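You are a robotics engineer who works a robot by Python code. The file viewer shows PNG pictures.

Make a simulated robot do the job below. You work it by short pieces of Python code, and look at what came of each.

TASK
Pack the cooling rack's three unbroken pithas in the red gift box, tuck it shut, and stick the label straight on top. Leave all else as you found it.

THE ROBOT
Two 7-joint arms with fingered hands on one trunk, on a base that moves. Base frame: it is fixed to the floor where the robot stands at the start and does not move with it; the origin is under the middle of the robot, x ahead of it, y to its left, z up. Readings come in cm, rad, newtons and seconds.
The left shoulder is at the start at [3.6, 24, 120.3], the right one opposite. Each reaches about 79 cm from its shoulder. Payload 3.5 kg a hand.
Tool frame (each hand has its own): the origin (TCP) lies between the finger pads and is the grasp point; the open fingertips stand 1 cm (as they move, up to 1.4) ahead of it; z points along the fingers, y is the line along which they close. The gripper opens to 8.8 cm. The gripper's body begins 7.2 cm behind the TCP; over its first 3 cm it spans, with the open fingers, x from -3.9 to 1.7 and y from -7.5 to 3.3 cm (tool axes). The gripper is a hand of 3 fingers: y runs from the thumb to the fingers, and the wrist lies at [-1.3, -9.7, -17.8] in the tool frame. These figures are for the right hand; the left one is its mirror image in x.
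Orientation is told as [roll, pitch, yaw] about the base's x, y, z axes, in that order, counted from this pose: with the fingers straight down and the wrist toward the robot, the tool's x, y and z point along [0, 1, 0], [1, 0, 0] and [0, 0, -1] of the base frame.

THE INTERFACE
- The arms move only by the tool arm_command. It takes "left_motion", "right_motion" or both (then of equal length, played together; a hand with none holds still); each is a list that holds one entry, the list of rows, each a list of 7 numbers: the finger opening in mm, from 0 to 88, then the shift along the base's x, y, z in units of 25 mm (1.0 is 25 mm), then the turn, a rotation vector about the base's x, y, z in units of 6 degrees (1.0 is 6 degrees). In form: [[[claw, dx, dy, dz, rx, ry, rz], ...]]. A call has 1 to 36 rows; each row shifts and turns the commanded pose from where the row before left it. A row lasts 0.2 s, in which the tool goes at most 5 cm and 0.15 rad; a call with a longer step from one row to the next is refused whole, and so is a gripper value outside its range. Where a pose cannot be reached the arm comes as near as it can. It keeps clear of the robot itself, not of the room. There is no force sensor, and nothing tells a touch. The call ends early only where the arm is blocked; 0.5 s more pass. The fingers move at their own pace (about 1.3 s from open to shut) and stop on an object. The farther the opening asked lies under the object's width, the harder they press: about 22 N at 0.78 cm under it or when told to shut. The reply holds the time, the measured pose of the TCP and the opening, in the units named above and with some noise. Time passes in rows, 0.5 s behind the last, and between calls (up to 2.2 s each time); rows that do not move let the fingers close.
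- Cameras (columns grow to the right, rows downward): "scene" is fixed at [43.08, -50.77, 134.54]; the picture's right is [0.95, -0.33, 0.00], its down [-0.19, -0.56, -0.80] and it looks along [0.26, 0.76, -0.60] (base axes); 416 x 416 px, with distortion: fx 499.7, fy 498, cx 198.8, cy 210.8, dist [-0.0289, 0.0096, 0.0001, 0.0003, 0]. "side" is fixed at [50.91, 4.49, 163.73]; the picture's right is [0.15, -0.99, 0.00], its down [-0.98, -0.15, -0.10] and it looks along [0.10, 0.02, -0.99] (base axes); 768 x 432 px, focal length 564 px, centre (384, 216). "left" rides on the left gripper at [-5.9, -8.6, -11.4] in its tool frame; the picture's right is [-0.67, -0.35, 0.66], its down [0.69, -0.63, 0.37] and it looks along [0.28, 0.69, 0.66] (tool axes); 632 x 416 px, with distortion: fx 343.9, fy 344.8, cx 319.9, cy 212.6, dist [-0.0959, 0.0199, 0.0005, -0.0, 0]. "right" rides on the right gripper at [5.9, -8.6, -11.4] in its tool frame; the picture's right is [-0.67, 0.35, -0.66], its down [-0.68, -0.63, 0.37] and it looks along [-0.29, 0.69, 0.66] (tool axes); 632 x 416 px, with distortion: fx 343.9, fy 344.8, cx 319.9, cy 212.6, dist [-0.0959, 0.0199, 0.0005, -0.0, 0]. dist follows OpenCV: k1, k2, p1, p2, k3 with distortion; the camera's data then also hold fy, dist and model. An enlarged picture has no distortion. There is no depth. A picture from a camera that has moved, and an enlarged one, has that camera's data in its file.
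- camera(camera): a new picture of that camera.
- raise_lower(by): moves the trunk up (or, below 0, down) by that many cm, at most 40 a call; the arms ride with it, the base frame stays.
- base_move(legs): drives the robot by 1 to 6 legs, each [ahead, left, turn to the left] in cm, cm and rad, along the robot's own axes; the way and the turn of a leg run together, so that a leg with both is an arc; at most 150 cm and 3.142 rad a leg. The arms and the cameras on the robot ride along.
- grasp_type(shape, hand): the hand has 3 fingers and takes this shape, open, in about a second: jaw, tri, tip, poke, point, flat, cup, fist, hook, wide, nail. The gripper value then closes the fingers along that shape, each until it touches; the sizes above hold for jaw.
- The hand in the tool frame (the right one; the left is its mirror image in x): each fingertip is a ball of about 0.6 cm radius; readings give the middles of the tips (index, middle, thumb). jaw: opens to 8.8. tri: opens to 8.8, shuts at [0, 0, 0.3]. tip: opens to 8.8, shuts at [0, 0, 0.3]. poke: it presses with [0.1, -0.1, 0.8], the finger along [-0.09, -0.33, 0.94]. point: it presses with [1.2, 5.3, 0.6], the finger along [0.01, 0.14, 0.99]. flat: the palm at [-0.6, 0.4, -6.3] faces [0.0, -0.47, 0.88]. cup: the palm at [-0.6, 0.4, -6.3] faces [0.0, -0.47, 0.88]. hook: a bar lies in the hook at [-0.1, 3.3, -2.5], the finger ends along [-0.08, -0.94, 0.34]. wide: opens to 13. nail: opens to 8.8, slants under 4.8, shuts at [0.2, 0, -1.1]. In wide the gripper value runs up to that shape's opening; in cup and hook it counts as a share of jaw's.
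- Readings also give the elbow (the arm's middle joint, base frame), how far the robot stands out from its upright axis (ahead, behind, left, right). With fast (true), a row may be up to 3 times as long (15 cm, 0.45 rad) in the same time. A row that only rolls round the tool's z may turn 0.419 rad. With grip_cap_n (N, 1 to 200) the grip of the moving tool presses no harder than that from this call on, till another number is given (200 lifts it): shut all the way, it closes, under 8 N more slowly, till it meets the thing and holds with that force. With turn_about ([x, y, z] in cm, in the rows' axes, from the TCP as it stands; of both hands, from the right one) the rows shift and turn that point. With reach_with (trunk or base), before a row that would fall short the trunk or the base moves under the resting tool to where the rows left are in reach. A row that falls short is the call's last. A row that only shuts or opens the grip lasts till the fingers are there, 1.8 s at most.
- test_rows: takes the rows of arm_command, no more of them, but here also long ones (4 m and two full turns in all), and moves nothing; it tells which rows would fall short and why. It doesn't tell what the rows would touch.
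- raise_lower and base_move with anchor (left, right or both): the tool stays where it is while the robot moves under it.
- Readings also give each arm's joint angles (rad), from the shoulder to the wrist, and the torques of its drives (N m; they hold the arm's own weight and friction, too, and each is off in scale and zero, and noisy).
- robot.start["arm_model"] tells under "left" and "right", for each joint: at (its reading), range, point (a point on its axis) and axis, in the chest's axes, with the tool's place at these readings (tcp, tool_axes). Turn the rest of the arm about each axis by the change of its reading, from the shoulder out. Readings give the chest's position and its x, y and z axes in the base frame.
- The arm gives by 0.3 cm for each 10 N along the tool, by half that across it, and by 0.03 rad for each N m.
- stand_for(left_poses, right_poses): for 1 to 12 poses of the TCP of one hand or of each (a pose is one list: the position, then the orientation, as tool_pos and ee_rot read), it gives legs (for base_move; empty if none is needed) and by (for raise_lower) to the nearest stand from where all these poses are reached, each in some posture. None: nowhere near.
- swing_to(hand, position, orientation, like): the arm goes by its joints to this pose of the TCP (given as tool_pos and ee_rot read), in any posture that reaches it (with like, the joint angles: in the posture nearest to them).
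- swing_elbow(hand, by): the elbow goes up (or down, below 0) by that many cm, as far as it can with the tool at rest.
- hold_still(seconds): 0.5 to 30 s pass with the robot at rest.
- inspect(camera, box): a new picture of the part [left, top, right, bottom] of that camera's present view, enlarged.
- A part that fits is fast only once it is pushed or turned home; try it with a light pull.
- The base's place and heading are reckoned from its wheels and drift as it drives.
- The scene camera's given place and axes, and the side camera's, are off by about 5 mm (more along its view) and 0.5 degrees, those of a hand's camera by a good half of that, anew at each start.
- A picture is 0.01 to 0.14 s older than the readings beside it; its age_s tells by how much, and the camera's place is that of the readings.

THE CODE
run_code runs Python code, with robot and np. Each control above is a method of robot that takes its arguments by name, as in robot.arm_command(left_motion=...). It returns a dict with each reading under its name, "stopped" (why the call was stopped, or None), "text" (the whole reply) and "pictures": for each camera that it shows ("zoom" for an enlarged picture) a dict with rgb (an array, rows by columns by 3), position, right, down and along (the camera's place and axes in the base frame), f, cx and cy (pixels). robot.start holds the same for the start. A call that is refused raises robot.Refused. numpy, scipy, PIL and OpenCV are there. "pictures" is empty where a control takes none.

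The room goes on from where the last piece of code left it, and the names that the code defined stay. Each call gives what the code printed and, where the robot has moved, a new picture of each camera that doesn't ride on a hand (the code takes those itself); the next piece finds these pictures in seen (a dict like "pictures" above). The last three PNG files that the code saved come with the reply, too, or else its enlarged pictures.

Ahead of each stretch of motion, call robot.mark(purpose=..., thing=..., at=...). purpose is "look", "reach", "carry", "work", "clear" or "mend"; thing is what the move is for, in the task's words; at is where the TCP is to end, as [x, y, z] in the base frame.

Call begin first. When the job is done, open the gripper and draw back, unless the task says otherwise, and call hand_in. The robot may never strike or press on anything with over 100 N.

Request:
begin()

```text
The code runs in /workdir/runs/start0.
t: 0.0
left_tool_pos: [40.55, 26.46, 87.95]
left_ee_rot: [-0.001, 0.001, -0.002]
left_width: 8.78
left_shape: jaw
left_fingertips: [[-0.51, 4.94, 0.28], [0.87, 4.98, 0.27], [0.01, -5.04, 0.12]]
left_joint angles: [0.075, 0.325, -0.016, 2.238, 0.838, -1.888, 0.833]
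left_joint torques: [5.53, 2.86, 1.83, 4.13, -0.05, 0.3, -0.08]
left_elbow: [6.36, 33.51, 91.83]
right_tool_pos: [45.55, -10.86, 93.5]
right_ee_rot: [-0.001, 0.003, -0.001]
right_width: 8.76
right_shape: jaw
right_fingertips: [[0.46, 4.86, 0.22], [-0.88, 4.97, 0.32], [-0.02, -4.99, 0.09]]
right_joint angles: [0.387, -0.152, -0.195, 2.079, 0.499, -2.189, 0.953]
right_joint torques: [7.5, -2.37, -0.47, 4.16, 0.03, 0.25, 0.09]
right_elbow: [14.85, -17.92, 92.67]
trunk travel left (down, up): [-28.1, 17.4]
robot x, y, heading: [-0.13, -0.03, -0.001]
stands out: [51.9, 23.0, 39.8, 30.6]
chest position: [-0.4, 0.0, 120.56]
chest axes: [[0.9965, -0.0001, -0.0833], [0.0, 1.0, -0.0007], [0.0833, 0.0007, 0.9965]]
at 0 s; pictures: scene, side
```

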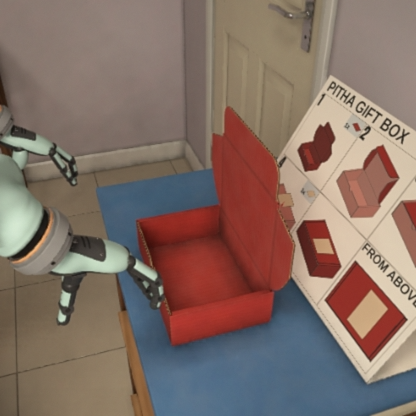

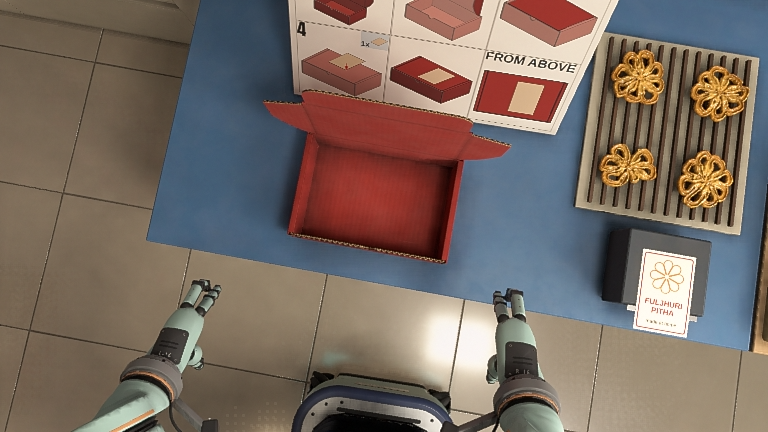

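```python
import json, os
from PIL import Image
print(os.getcwd())
print({k:(v if k not in('pictures','text') else None) for k,v in robot.start.items()})
for k,p in robot.start['pictures'].items():
    print(k,{a:(b if a!='rgb' else b.shape) for a,b in p.items()})
def save(p,name,scale=1):
    im=Image.fromarray(p['rgb'])
    if scale!=1: im=im.resize((int(im.width*scale),int(im.height*scale)),Image.LANCZOS)
    im.save(name)
r=robot.inspect(camera='scene',box=[266,60,416,260]); save(r['pictures']['zoom'],'a.png')
print({a:(b if a!='rgb' else b.shape) for a,b in r['pictures']['zoom'].items()})
r=robot.inspect(camera='side',box=[280,0,620,150]); save(r['pictures']['zoom'],'b.png')
r=robot.inspect(camera='side',box=[560,20,768,240]); save(r['pictures']['zoom'],'c.png')
print({a:(b if a!='rgb' else b.shape) for a,b in r['pictures']['zoom'].items()})
```

```text
/workdir/runs/start0
{'stopped': None, 'text': None, 't': 0.0, 'left_tool_pos': [40.55, 26.46, 87.95], 'left_ee_rot': [-0.001, 0.001, -0.002], 'left_width': 8.78, 'left_shape': 'jaw', 'left_fingertips': [[-0.51, 4.94, 0.28], [0.87, 4.98, 0.27], [0.01, -5.04, 0.12]], 'left_joint angles': [0.075, 0.325, -0.016, 2.238, 0.838, -1.888, 0.833], 'left_joint torques': [5.53, 2.86, 1.83, 4.13, -0.05, 0.3, -0.08], 'left_elbow': [6.36, 33.51, 91.83], 'right_tool_pos': [45.55, -10.86, 93.5], 'right_ee_rot': [-0.001, 0.003, -0.001], 'right_width': 8.76, 'right_shape': 'jaw', 'right_fingertips': [[0.46, 4.86, 0.22], [-0.88, 4.97, 0.32], [-0.02, -4.99, 0.09]], 'right_joint angles': [0.387, -0.152, -0.195, 2.079, 0.499, -2.189, 0.953], 'right_joint torques': [7.5, -2.37, -0.47, 4.16, 0.03, 0.25, 0.09], 'right_elbow': [14.85, -17.92, 92.67], 'trunk travel left (down, up)': [-28.1, 17.4], 'robot x, y, heading': [-0.13, -0.03, -0.001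], 'stands out': [51.9, 23.0, 39.8, 30.6], 'chest position': [-0.4, 0.0, 120.56], 'chest axes': [[0.9965, -0.0001, -0.0833], [0.0, 1.0, -0.0007], [0.0833, 0.0007, 0.9965]], 'pictures': None, 'arm_model': {'left': {'at': [0.07487, 0.32515, -0.01588, 2.23751, 0.83706, -1.88914, 0.83305], 'range': [[-1.15192, 2.96706], [-0.40143, 2.56563], [-2.56563, 2.56563], [0.03491, 2.51327], [-2.86234, 2.86234], [-2.86234, 2.86234], [-3.00197, 3.00197]], 'point': [[3.79, 17.21, 0.12], [3.94, 23.95, 0.13], [4.63, 26.84, -8.4], [9.11, 33.46, -28.12], [17.8, 32.04, -24.31], [32.11, 27.64, -11.91], [35.78, 27.64, -16.01]], 'axis': [[0.0006, -0.9551, -0.2962], [0.9971, -0.0221, 0.0731], [-0.0763, -0.3192, 0.9446], [-0.0133, -0.9469, -0.3211], [-0.7363, 0.2266, -0.6376], [-0.8111, -0.5824, -0.0549], [-0.6667, -0.0005, 0.7453]], 'slides': [False, False, False, False, False, False, False], 'tcp': [43.26, 26.38, -28.82], 'tool_axes': [[0.0, 1.0, 0.0007], [0.9965, -0.0001, 0.0839], [0.0839, 0.0007, -0.9965]]}, 'right': {'at': [0.38816, -0.15149, -0.19513, 2.07956, 0.49829, -2.18882, 0.95243], 'range': [[-1.15192, 2.96706], [-0.40143, 2.56563], [-2.56563, 2.56563], [0.03491, 2.51327], [-2.86234, 2.86234], [-2.86234, 2.86234], [-3.00197, 3.00197]], 'point': [[3.79, -17.39, 0.09], [4.54, -24.08, 0.23], [7.63, -22.53, -8.11], [17.37, -18.06, -26.49], [24.94, -15.58, -21.14], [36.56, -12.12, -5.94], [40.23, -12.12, -10.04]], 'axis': [[-0.0004, -0.9556, 0.2948], [-0.925, -0.1117, -0.3633], [0.3421, 0.1714, -0.9239], [0.3416, -0.9387, -0.0477], [0.5979, 0.1779, 0.7816], [0.859, -0.5027, 0.0973], [0.6665, -0.0003, -0.7455]], 'slides': [False, False, False, False, False, False, False], 'tcp': [47.7, -10.85, -22.85], 'tool_axes': [[0.0008, 1.0, 0.0003], [0.9965, -0.0008, 0.0837], [0.0837, 0.0002, -0.9965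]]}}}
scene {'position': array([ 43.08, -50.77, 134.54]), 'right': array([ 0.9451, -0.3267,  0.    ]), 'down': array([-0.1945, -0.5625, -0.8036]), 'along': array([ 0.2626,  0.7595, -0.5952]), 'f': 499.7, 'cx': 198.8, 'cy': 210.8, 'fy': 498.0, 'dist': array([-0.0289,  0.0096,  0.0001,  0.0003,  0.    ]), 'model': 'radial', 'age_s': 0.096, 'rgb': (416, 416, 3)}
right {'position': array([ 36.94,  -4.73, 104.96]), 'right': array([ 0.3495, -0.6686,  0.6564]), 'down': array([-0.6295, -0.6865, -0.3639]), 'along': array([ 0.694 , -0.286 , -0.6608]), 'f': 343.9, 'cx': 319.9, 'cy': 212.6, 'fy': 344.8, 'dist': array([-0.0959,  0.0199,  0.0005, -0.    ,  0.    ]), 'model': 'radial', 'age_s': 0.046, 'rgb': (416, 632, 3)}
left {'position': array([32.  , 20.73, 99.32]), 'right': array([-0.3494, -0.6691, -0.6559]), 'down': array([-0.6296,  0.6861, -0.3645]), 'along': array([ 0.6939,  0.2856, -0.6611]), 'f': 343.9, 'cx': 319.9, 'cy': 212.6, 'fy': 344.8, 'dist': array([-0.0959,  0.0199,  0.0005, -0.    ,  0.    ]), 'model': 'radial', 'age_s': 0.045, 'rgb': (416, 632, 3)}
side {'position': array([ 50.91,   4.49, 163.73]), 'right': array([ 0.1537, -0.9881,  0.    ]), 'down': array([-0.9829, -0.1529, -0.1029]), 'along': array([ 0.1017,  0.0158, -0.9947]), 'f': 563.9, 'cx': 384.0, 'cy': 216.0, 'age_s': 0.1, 'rgb': (432, 768, 3)}
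{'position': array([ 43.08, -50.77, 134.54]), 'right': array([ 0.9451, -0.3267,  0.    ]), 'down': array([-0.1945, -0.5625, -0.8036]), 'along': array([ 0.2626,  0.7595, -0.5952]), 'f': 1029.1, 'cx': -39.5, 'cy': 313.8, 'age_s': 0.096, 'rgb': (416, 416, 3)}
{'position': array([ 50.91,   4.49, 163.73]), 'right': array([ 0.1537, -0.9881,  0.    ]), 'down': array([-0.9829, -0.1529, -0.1029]), 'along': array([ 0.1017,  0.0158, -0.9947]), 'f': 1107.3, 'cx': 14.0, 'cy': 384.9, 'age_s': 0.1, 'rgb': (432, 768, 3)}
at 0 s; pictures: a.png, b.png, c.png
```

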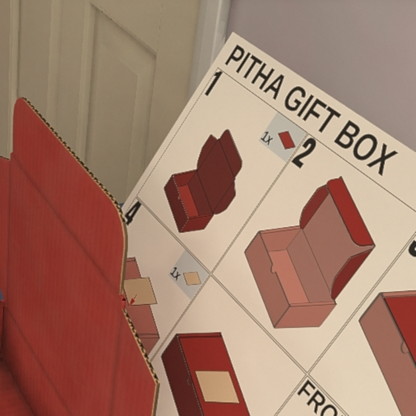

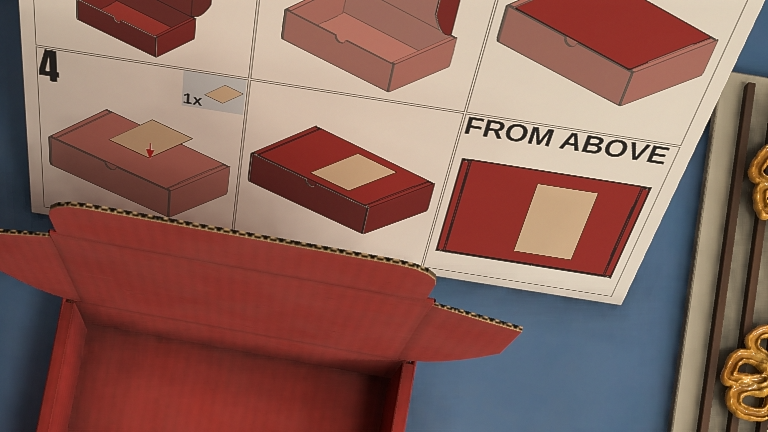

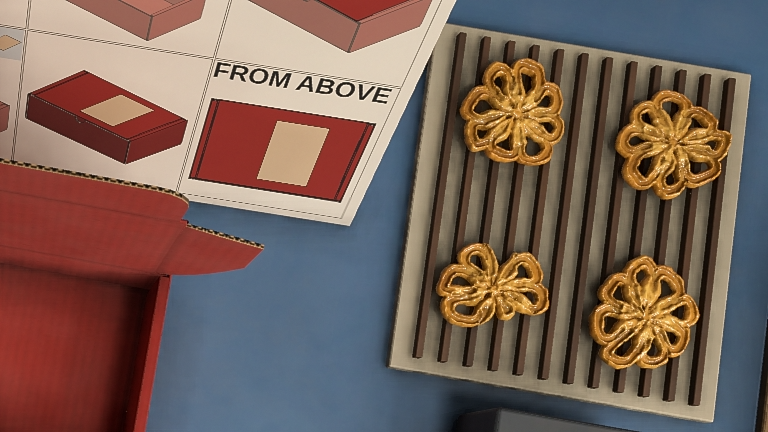

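```python
Z={}
def zoom(cam,box,name,scale=1):
    r=robot.inspect(camera=cam,box=box); p=r['pictures']['zoom']; save(p,name,scale); Z[name]=p; return p
def cam(c,name,scale=1):
    r=robot.camera(camera=c); p=r['pictures'][c]; save(p,name,scale); Z[name]=p; return p
zoom('scene',[110,90,330,360],'s_box.png',2)
zoom('side',[250,75,530,275],'t_box.png',1.6)
zoom('side',[585,215,745,345],'t_label.png',1.6)
```

```text
at 0 s; pictures: s_box.png, t_box.png, t_label.png
```

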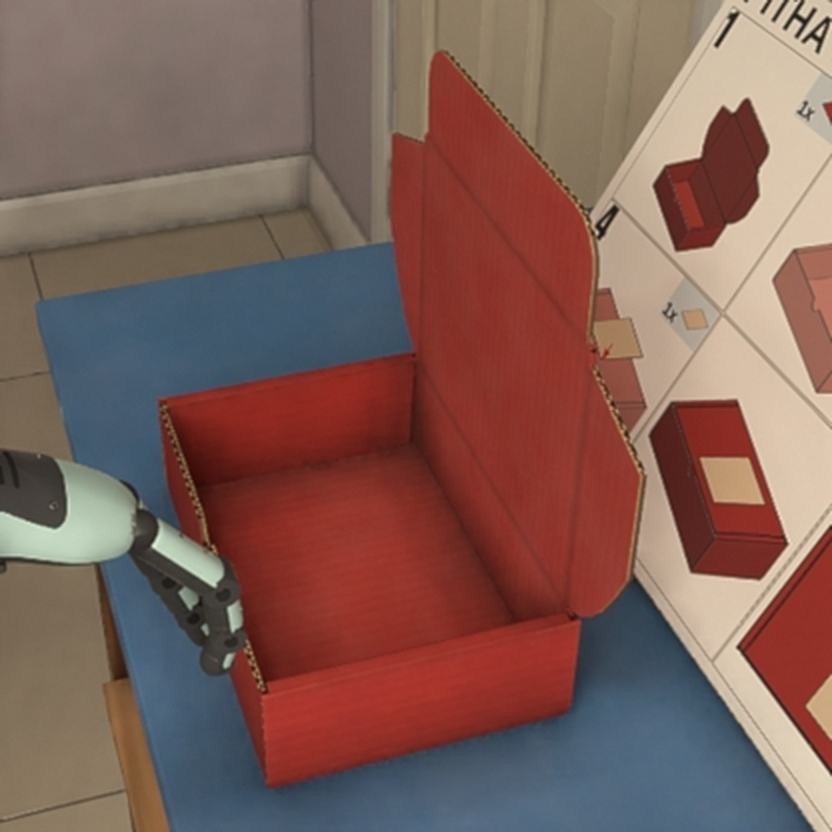

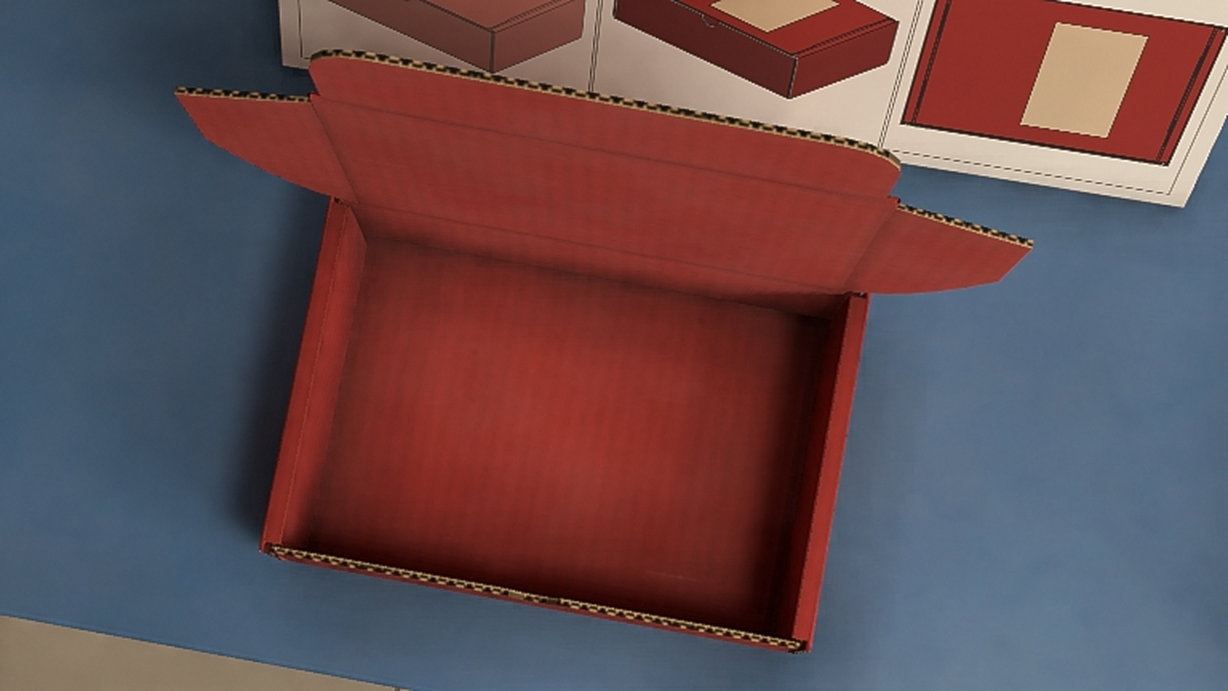

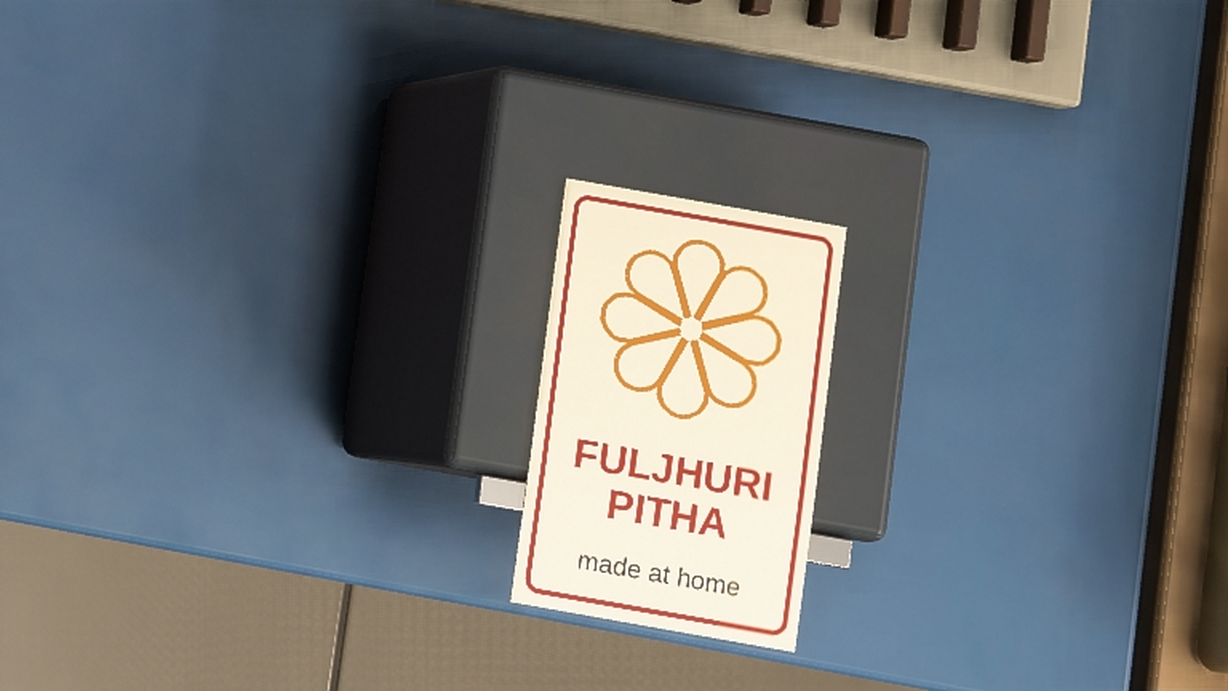

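```python
cam('left','l0.png',1.6);cam('right','r0.png',1.6)
zoom('scene',[316,130,416,230],'s_card2.png',2)
```

```text
at 0 s; pictures: l0.png, r0.png, s_card2.png
```

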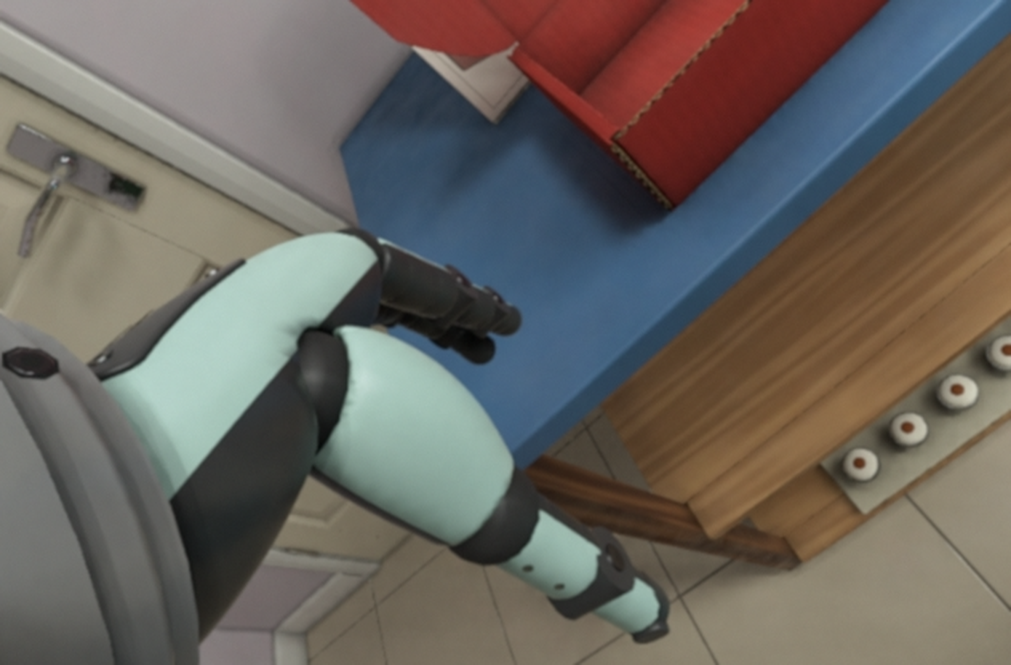

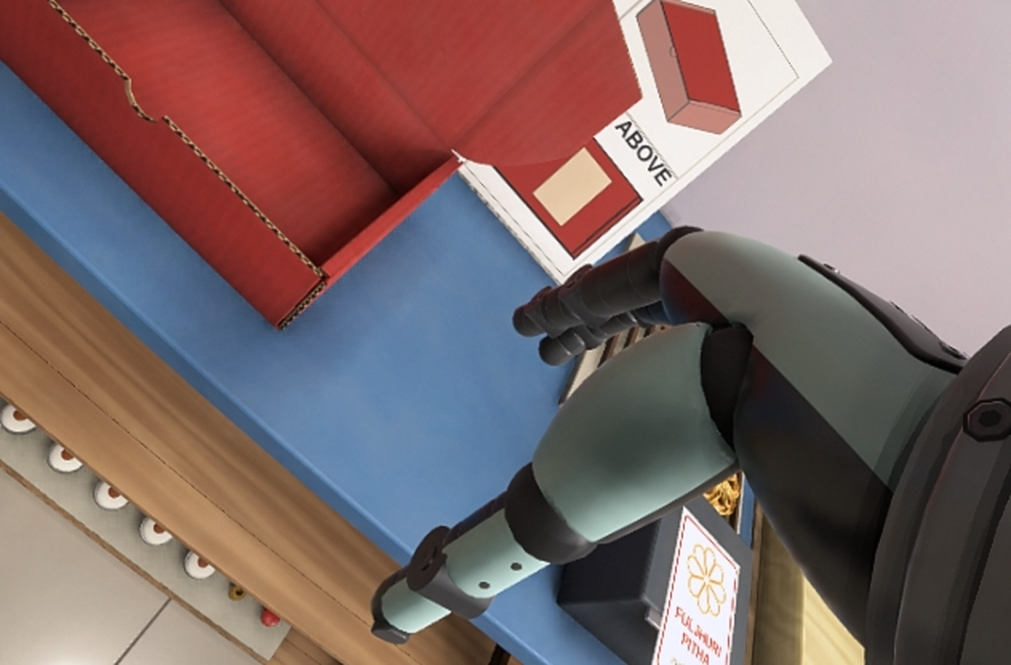

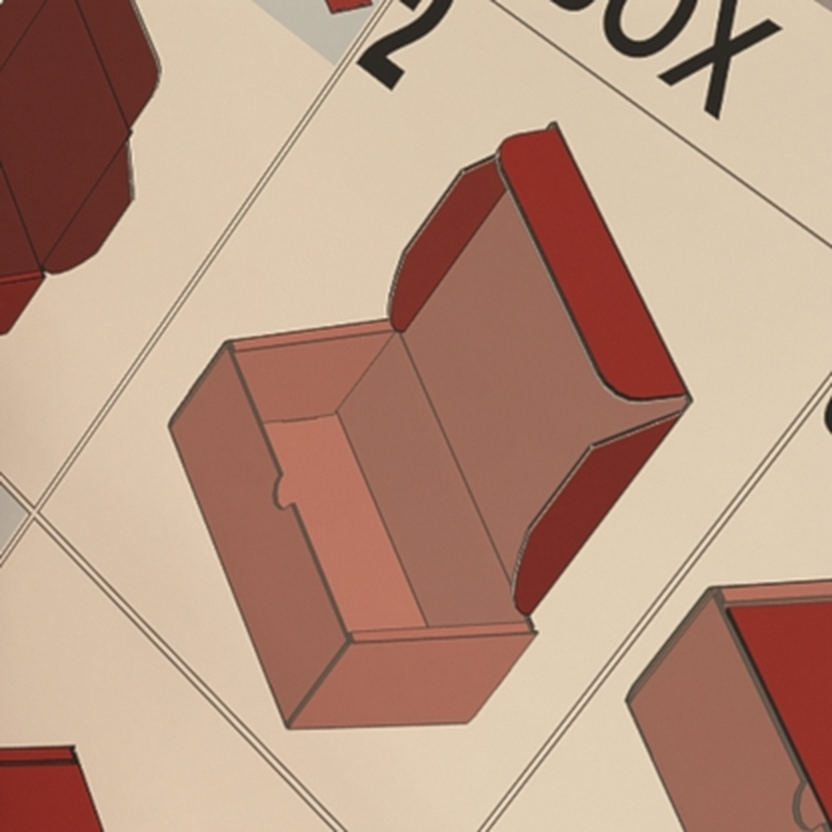

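```python
import cv2
from scipy.spatial.transform import Rotation as Rot
np.set_printoptions(precision=2,suppress=True,linewidth=160)
def ray(p,u,v,s=1):
    u=(u+0.5)/s-0.5; v=(v+0.5)/s-0.5
    f=p['f']; fy=p.get('fy',f)
    if 'dist' in p and p['dist'] is not None:
        K=np.array([[f,0,p['cx']],[0,fy,p['cy']],[0,0,1]])
        x,y=cv2.undistortPointsIter(np.array([[[u,v]]],float),K,np.array(p['dist'],float),None,None,(3,50,1e-9))[0,0]
    else:
        x=(u-p['cx'])/f; y=(v-p['cy'])/fy
    d=np.array(p['along'])+x*np.array(p['right'])+y*np.array(p['down'])
    return np.array(p['position'],float),d/np.linalg.norm(d)
def proj(p,X,s=1):
    X=np.atleast_2d(np.array(X,float))-p['position']
    z=X@p['along']; x=X@p['right']/z; y=X@p['down']/z
    if 'dist' in p and p['dist'] is not None:
        k1,k2,p1,p2,k3=p['dist']; r2=x*x+y*y; g=1+k1*r2+k2*r2*r2+k3*r2**3
        x,y=x*g+2*p1*x*y+p2*(r2+2*x*x), y*g+p1*(r2+2*y*y)+2*p2*x*y
    u=p['f']*x+p['cx']; v=p.get('fy',p['f'])*y+p['cy']
    return np.stack([(u+0.5)*s-0.5,(v+0.5)*s-0.5],1)
def tri(*rays):
    A=np.zeros((3,3)); b=np.zeros(3)
    for o,d in rays:
        M=np.eye(3)-np.outer(d,d); A+=M; b+=M@o
    X=np.linalg.solve(A,b)
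    return X,[round(float(np.linalg.norm(np.cross(X-o,d))),2) for o,d in rays]
def onz(r,z):
    o,d=r; return o+d*(z-o[2])/d[2]
S=lambda u,v: ray(Z['s_box.png'],u,v,2)
T=lambda u,v: ray(Z['t_box.png'],u,v,1.6)
Rr=lambda u,v: ray(Z['r0.png'],u,v,1.6)
L=lambda u,v: ray(Z['l0.png'],u,v,1.6)
print('front left top',tri(S(161,401),T(263,549),L(613,143)), tri(S(161,401),T(263,549)))
print('front right top',tri(S(265,692),T(811,652),Rr(326,282)),tri(S(265,692),T(811,652)))
print('back right top',tri(S(580,617),T(869,295),Rr(461,163)))
print('back left top',tri(S(414,353),T(333,199),L(510,58)))
print('front right bottom',tri(S(268,786),Rr(281,329)))
print('lid top left',tri(S(427,137),T(313,96)))
print('lid top right',tri(S(592,350),T(897,200)))
print('wing R tip',tri(S(643,472),T(1033,243),Rr(642,97)))
print('wing L tip',tri(S(394,133),T(176,91)))
print('flap L',tri(S(443,52),T(333,52)))
print('flap R',tri(S(585,210),T(880,148)))
print('inner back left bottom',tri(S(413,443),T(367,240)))
print('table corner',tri(S(38,303),ray(robot.start['pictures']['side'],147,239)))
zoom('right',[350,0,530,180],'r_card.png',1.5)
zoom('side',[470,60,590,135],'t_card.png',1.5)
zoom('right',[330,270,500,416],'r_label.png',1.5)
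```

```text
front left top (array([55.09, 18.62, 81.47]), [0.57, 0.78, 0.39]) (array([55.13, 19.33, 80.43]), [0.5, 0.5])
front right top (array([54.47, -4.42, 81.4 ]), [0.49, 0.62, 0.31]) (array([54.38, -4.44, 81.08]), [0.52, 0.52])
back right top (array([70.  , -4.85, 81.51]), [0.59, 0.7, 0.34])
back left top (array([70.42, 18.24, 81.5 ]), [0.58, 0.75, 0.38])
front right bottom (array([54.99, -4.35, 74.4 ]), [0.2, 0.2])
lid top left (array([70.65, 17.61, 95.67]), [0.38, 0.38])
lid top right (array([69.97, -3.59, 96.1 ]), [0.37, 0.37])
wing R tip (array([69.74, -9.08, 94.19]), [0.48, 0.49, 0.36])
wing L tip (array([70.82, 23.17, 93.13]), [0.42, 0.42])
flap L (array([ 70.71,  16.12, 101.22]), [0.44, 0.44])
flap R (array([ 69.83,  -2.07, 102.24]), [0.31, 0.31])
inner back left bottom (array([70.46, 18.1 , 74.11]), [0.5, 0.5])
table corner (array([51.14, 42.93, 73.17]), [0.51, 0.51])
at 0 s; pictures: r_card.png, t_card.png, r_label.png
```

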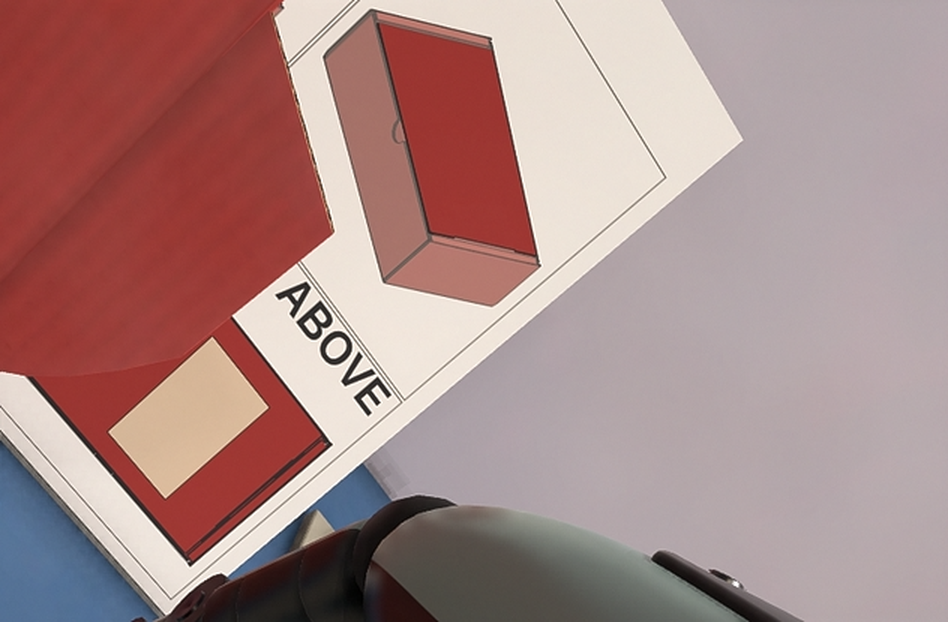

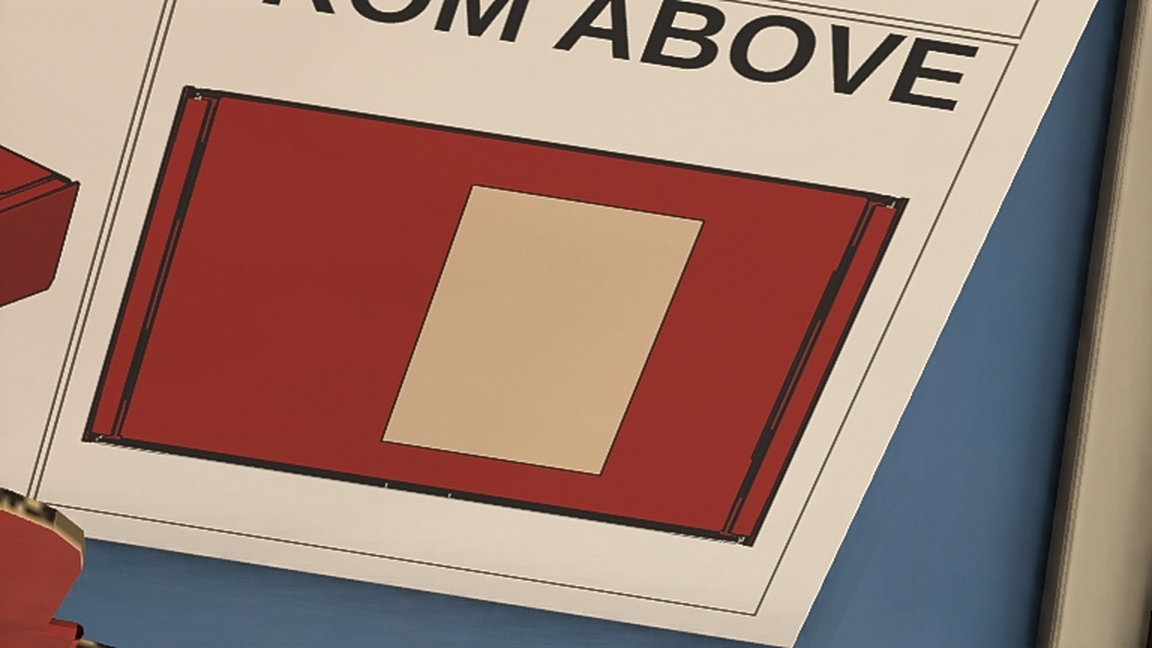

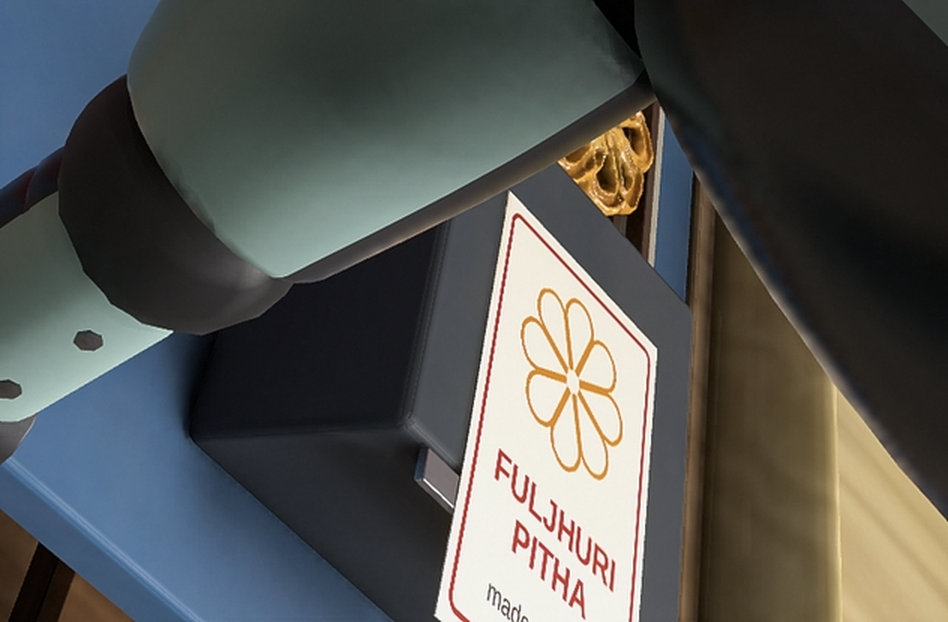

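```python
zoom('side',[470,275,550,395],'t_rh.png',2)
zoom('side',[160,265,240,385],'t_lh.png',2)
zoom('scene',[40,250,180,340],'s_rh.png',2.5)
TL=lambda u,v: ray(Z['t_label.png'],u,v,1.6)
RL=lambda u,v: ray(Z['r_label.png'],u,v,1.5)
print('label FL',tri(TL(567,178),RL(510,190)))
print('label FR',tri(TL(847,227),RL(657,350)))
print('disp near left top',tri(TL(449,468),RL(405,428)))
print('disp near left bottom',tri(TL(343,452),RL(192,438)))
print('bar',tri(TL(479,502),RL(416,480)))
sp=robot.start['pictures']['side']
for uv in [(638,77),(720,94),(627,166),(705,180)]:
    print(onz(ray(sp,*uv),77))
for uv in [(567,178),(847,227),(796,652),(511,601)]:
    print(onz(TL(*uv),83))
H,_=cv2.findHomography(np.array([[186,87],[908,199],[752,545],[82,440]],float),np.array([[0,0],[23.1,0],[23.1,15.4],[0,15.4]],float))
print(cv2.perspectiveTransform(np.array([[[472,185],[704,221],[601,475],[382,440],[217,98],[868,199]]],float),H))
```

```text
label FL (array([ 60.12, -31.42,  83.68]), [0.11, 0.11])
label FR (array([ 59.94, -38.95,  83.65]), [0.13, 0.13])
disp near left top (array([ 52.01, -29.2 ,  83.56]), [0.11, 0.11])
disp near left bottom (array([ 52.05, -29.08,  76.66]), [0.17, 0.17])
bar (array([ 51.26, -30.14,  83.37]), [0.08, 0.08])
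[ 87.88 -30.55  77.  ]
[ 87.11 -43.66  77.  ]
[ 73.36 -30.4   77.  ]
[ 73.02 -42.64  77.  ]
[ 60.26 -31.63  83.  ]
[ 60.11 -39.2   83.  ]
[ 48.71 -38.96  83.  ]
[ 48.87 -31.36  83.  ]
[[[ 9.75  2.1 ]
  [17.25  2.1 ]
  [17.29 13.34]
  [ 9.81 13.31]
  [ 1.05  0.24]
  [21.91  0.24]]]
at 0 s; pictures: t_rh.png, t_lh.png, s_rh.png
```

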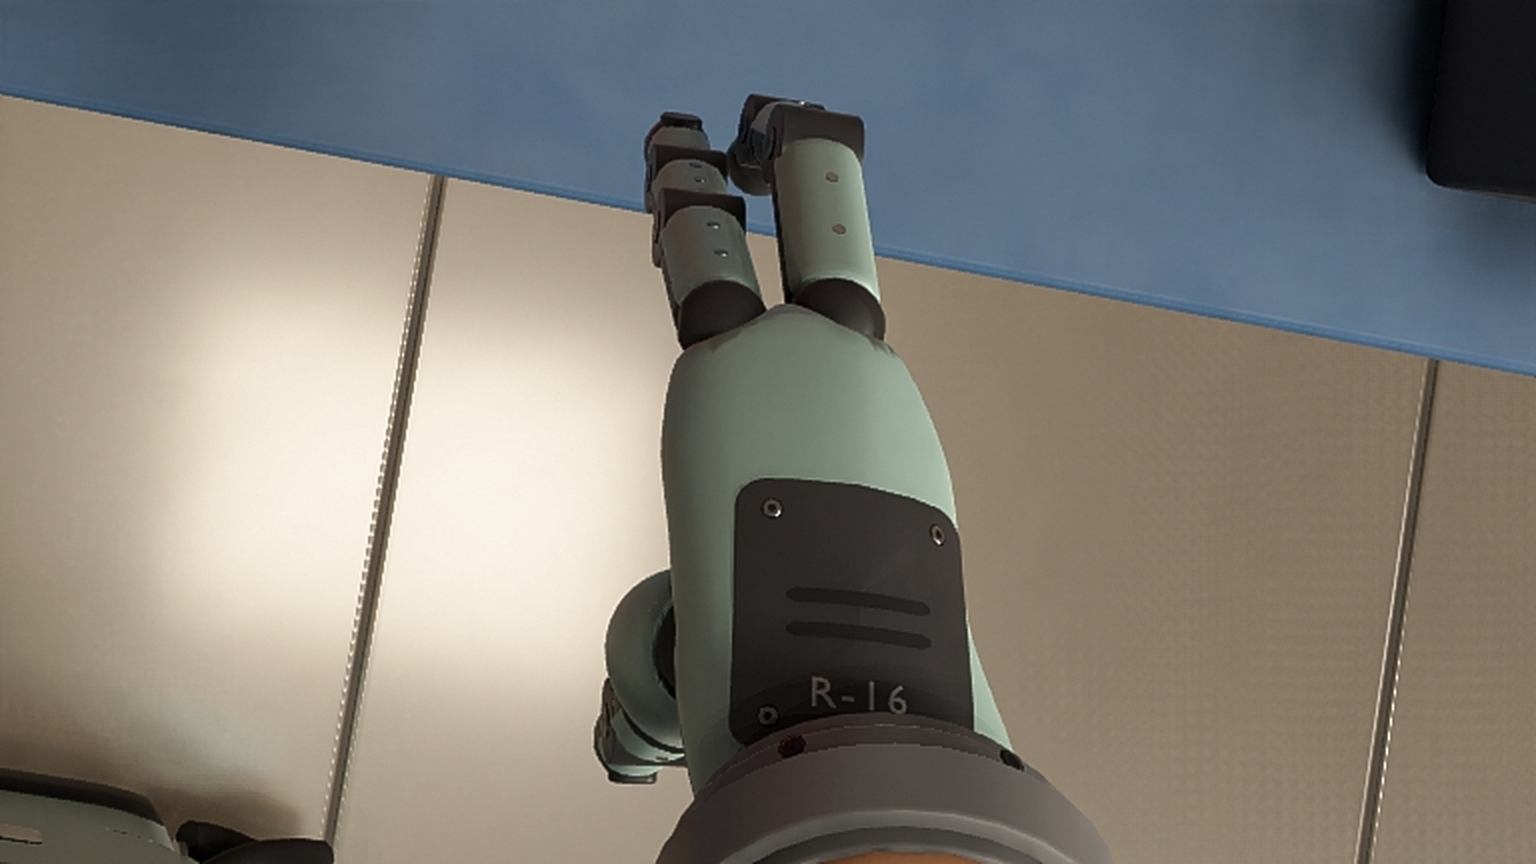

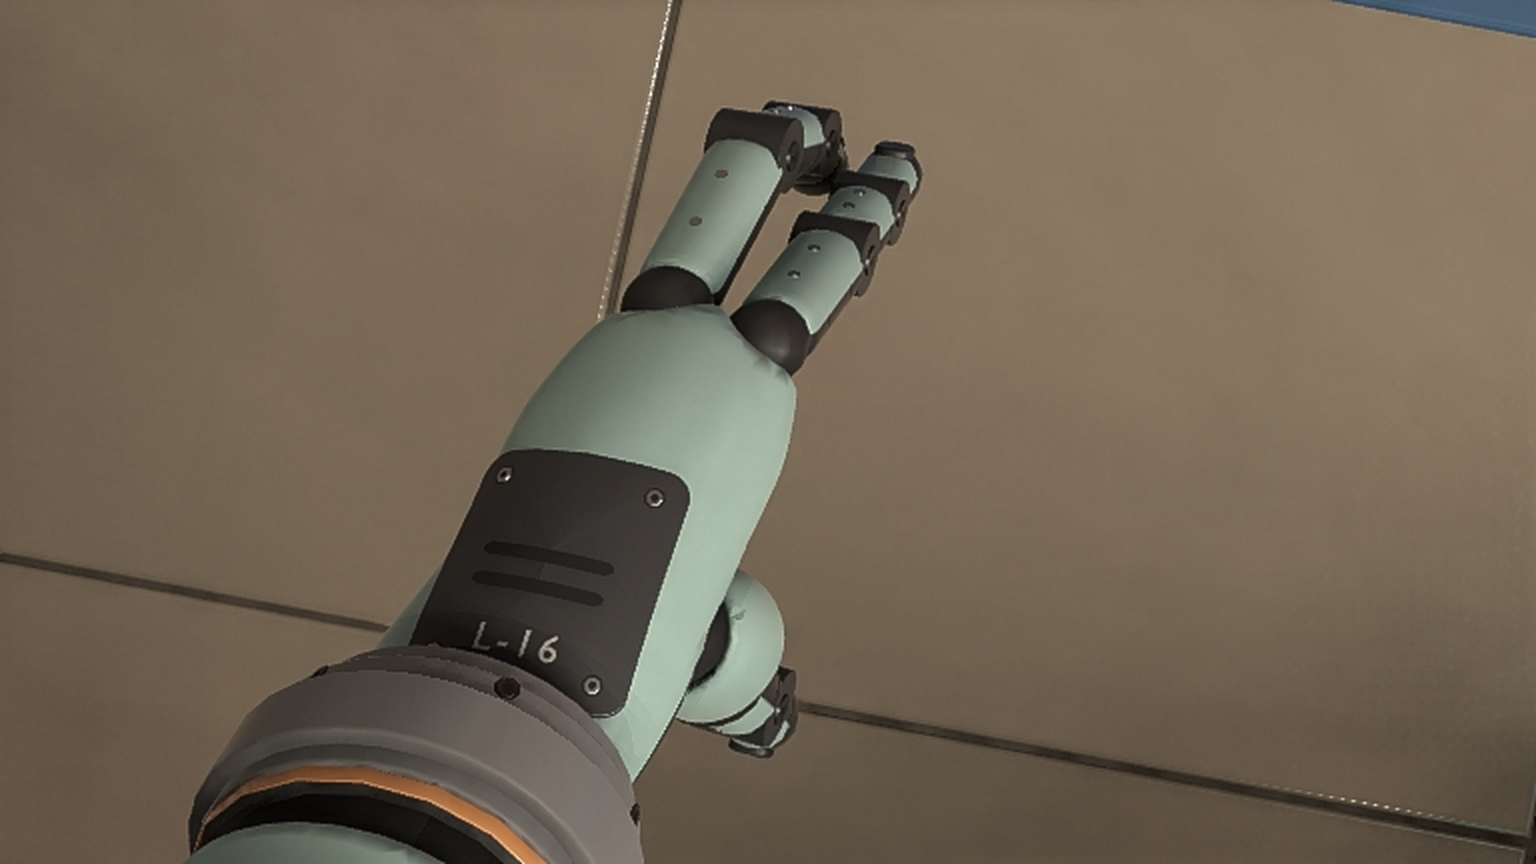

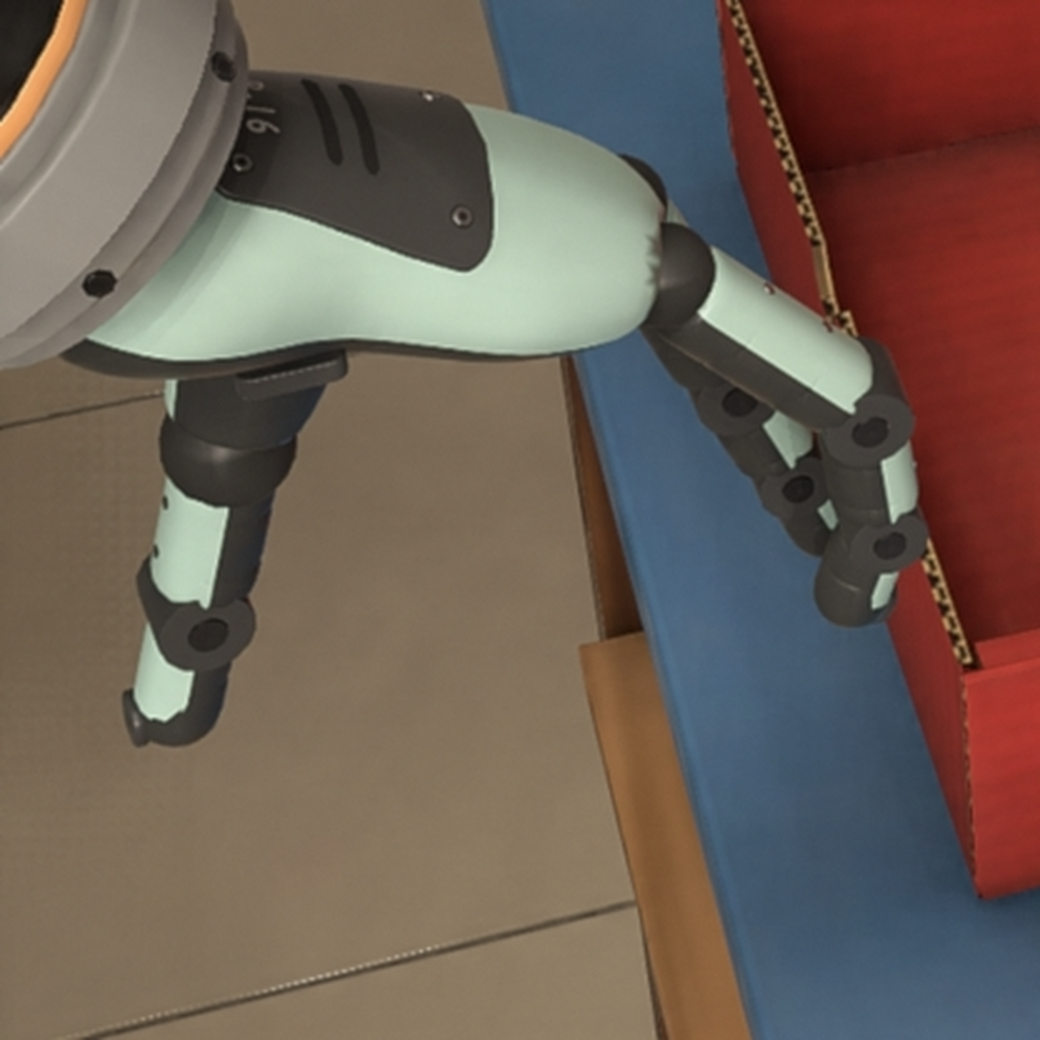

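```python
from PIL import ImageDraw
R0=np.array([[0,1,0],[1,0,0],[0,0,-1]],float).T
def Rof(rpy): return Rot.from_euler('xyz',rpy).as_matrix()@R0
def rpyof(R): return Rot.from_matrix(R@R0.T).as_euler('xyz')
def pose(st,h): return np.array(st[h+'_tool_pos']),Rof(st[h+'_ee_rot'])
def tips(st,h):
    p,R=pose(st,h); return p+np.array(st[h+'_fingertips'])@R.T
def overlay(p,pts,name,s=1,rad=None,lines=None):
    im=Image.fromarray(p['rgb']); im=im.resize((int(im.width*s),int(im.height*s)),Image.LANCZOS); d=ImageDraw.Draw(im)
    if pts is not None and len(pts):
        pts=np.atleast_2d(pts)
        for X,(u,v) in zip(pts,proj(p,pts,s)):
            r=3 if rad is None else rad*p['f']*s/((X-p['position'])@p['along'])
            d.ellipse([u-r,v-r,u+r,v+r],outline=(0,255,0)); d.point([u,v],fill=(0,255,0))
    for ln in (lines or []):
        d.line([tuple(x) for x in proj(p,np.array(ln),s)],fill=(0,255,255))
    im.save(name)
st=robot.start
overlay(Z['s_rh.png'],tips(st,'right'),'o1.png',2.5,0.6)
overlay(Z['t_rh.png'],tips(st,'right'),'o2.png',2,0.6)
overlay(Z['t_lh.png'],tips(st,'left'),'o3.png',2,0.6)
print(proj(Z['s_rh.png'],tips(st,'right'),2.5),proj(Z['t_rh.png'],tips(st,'right'),2),proj(Z['t_lh.png'],tips(st,'left'),2))
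print(proj(Z['r0.png'],tips(st,'right'),1.6),proj(Z['l0.png'],tips(st,'left'),1.6))
```

```text
[[774.84 477.87]
 [803.63 540.88]
 [127.42 650.64]] [[712.88 158.51]
 [789.7  164.08]
 [665.3  744.42]] [[907.89 179.16]
 [835.17 165.38]
 [776.13 718.27]]
[[536.42 330.8 ]
 [560.6  356.53]
 [413.14 617.72]] [[495.69 320.54]
 [468.7  347.63]
 [625.01 613.01]]
at 0 s; pictures: o1.png, o2.png, o3.png
```

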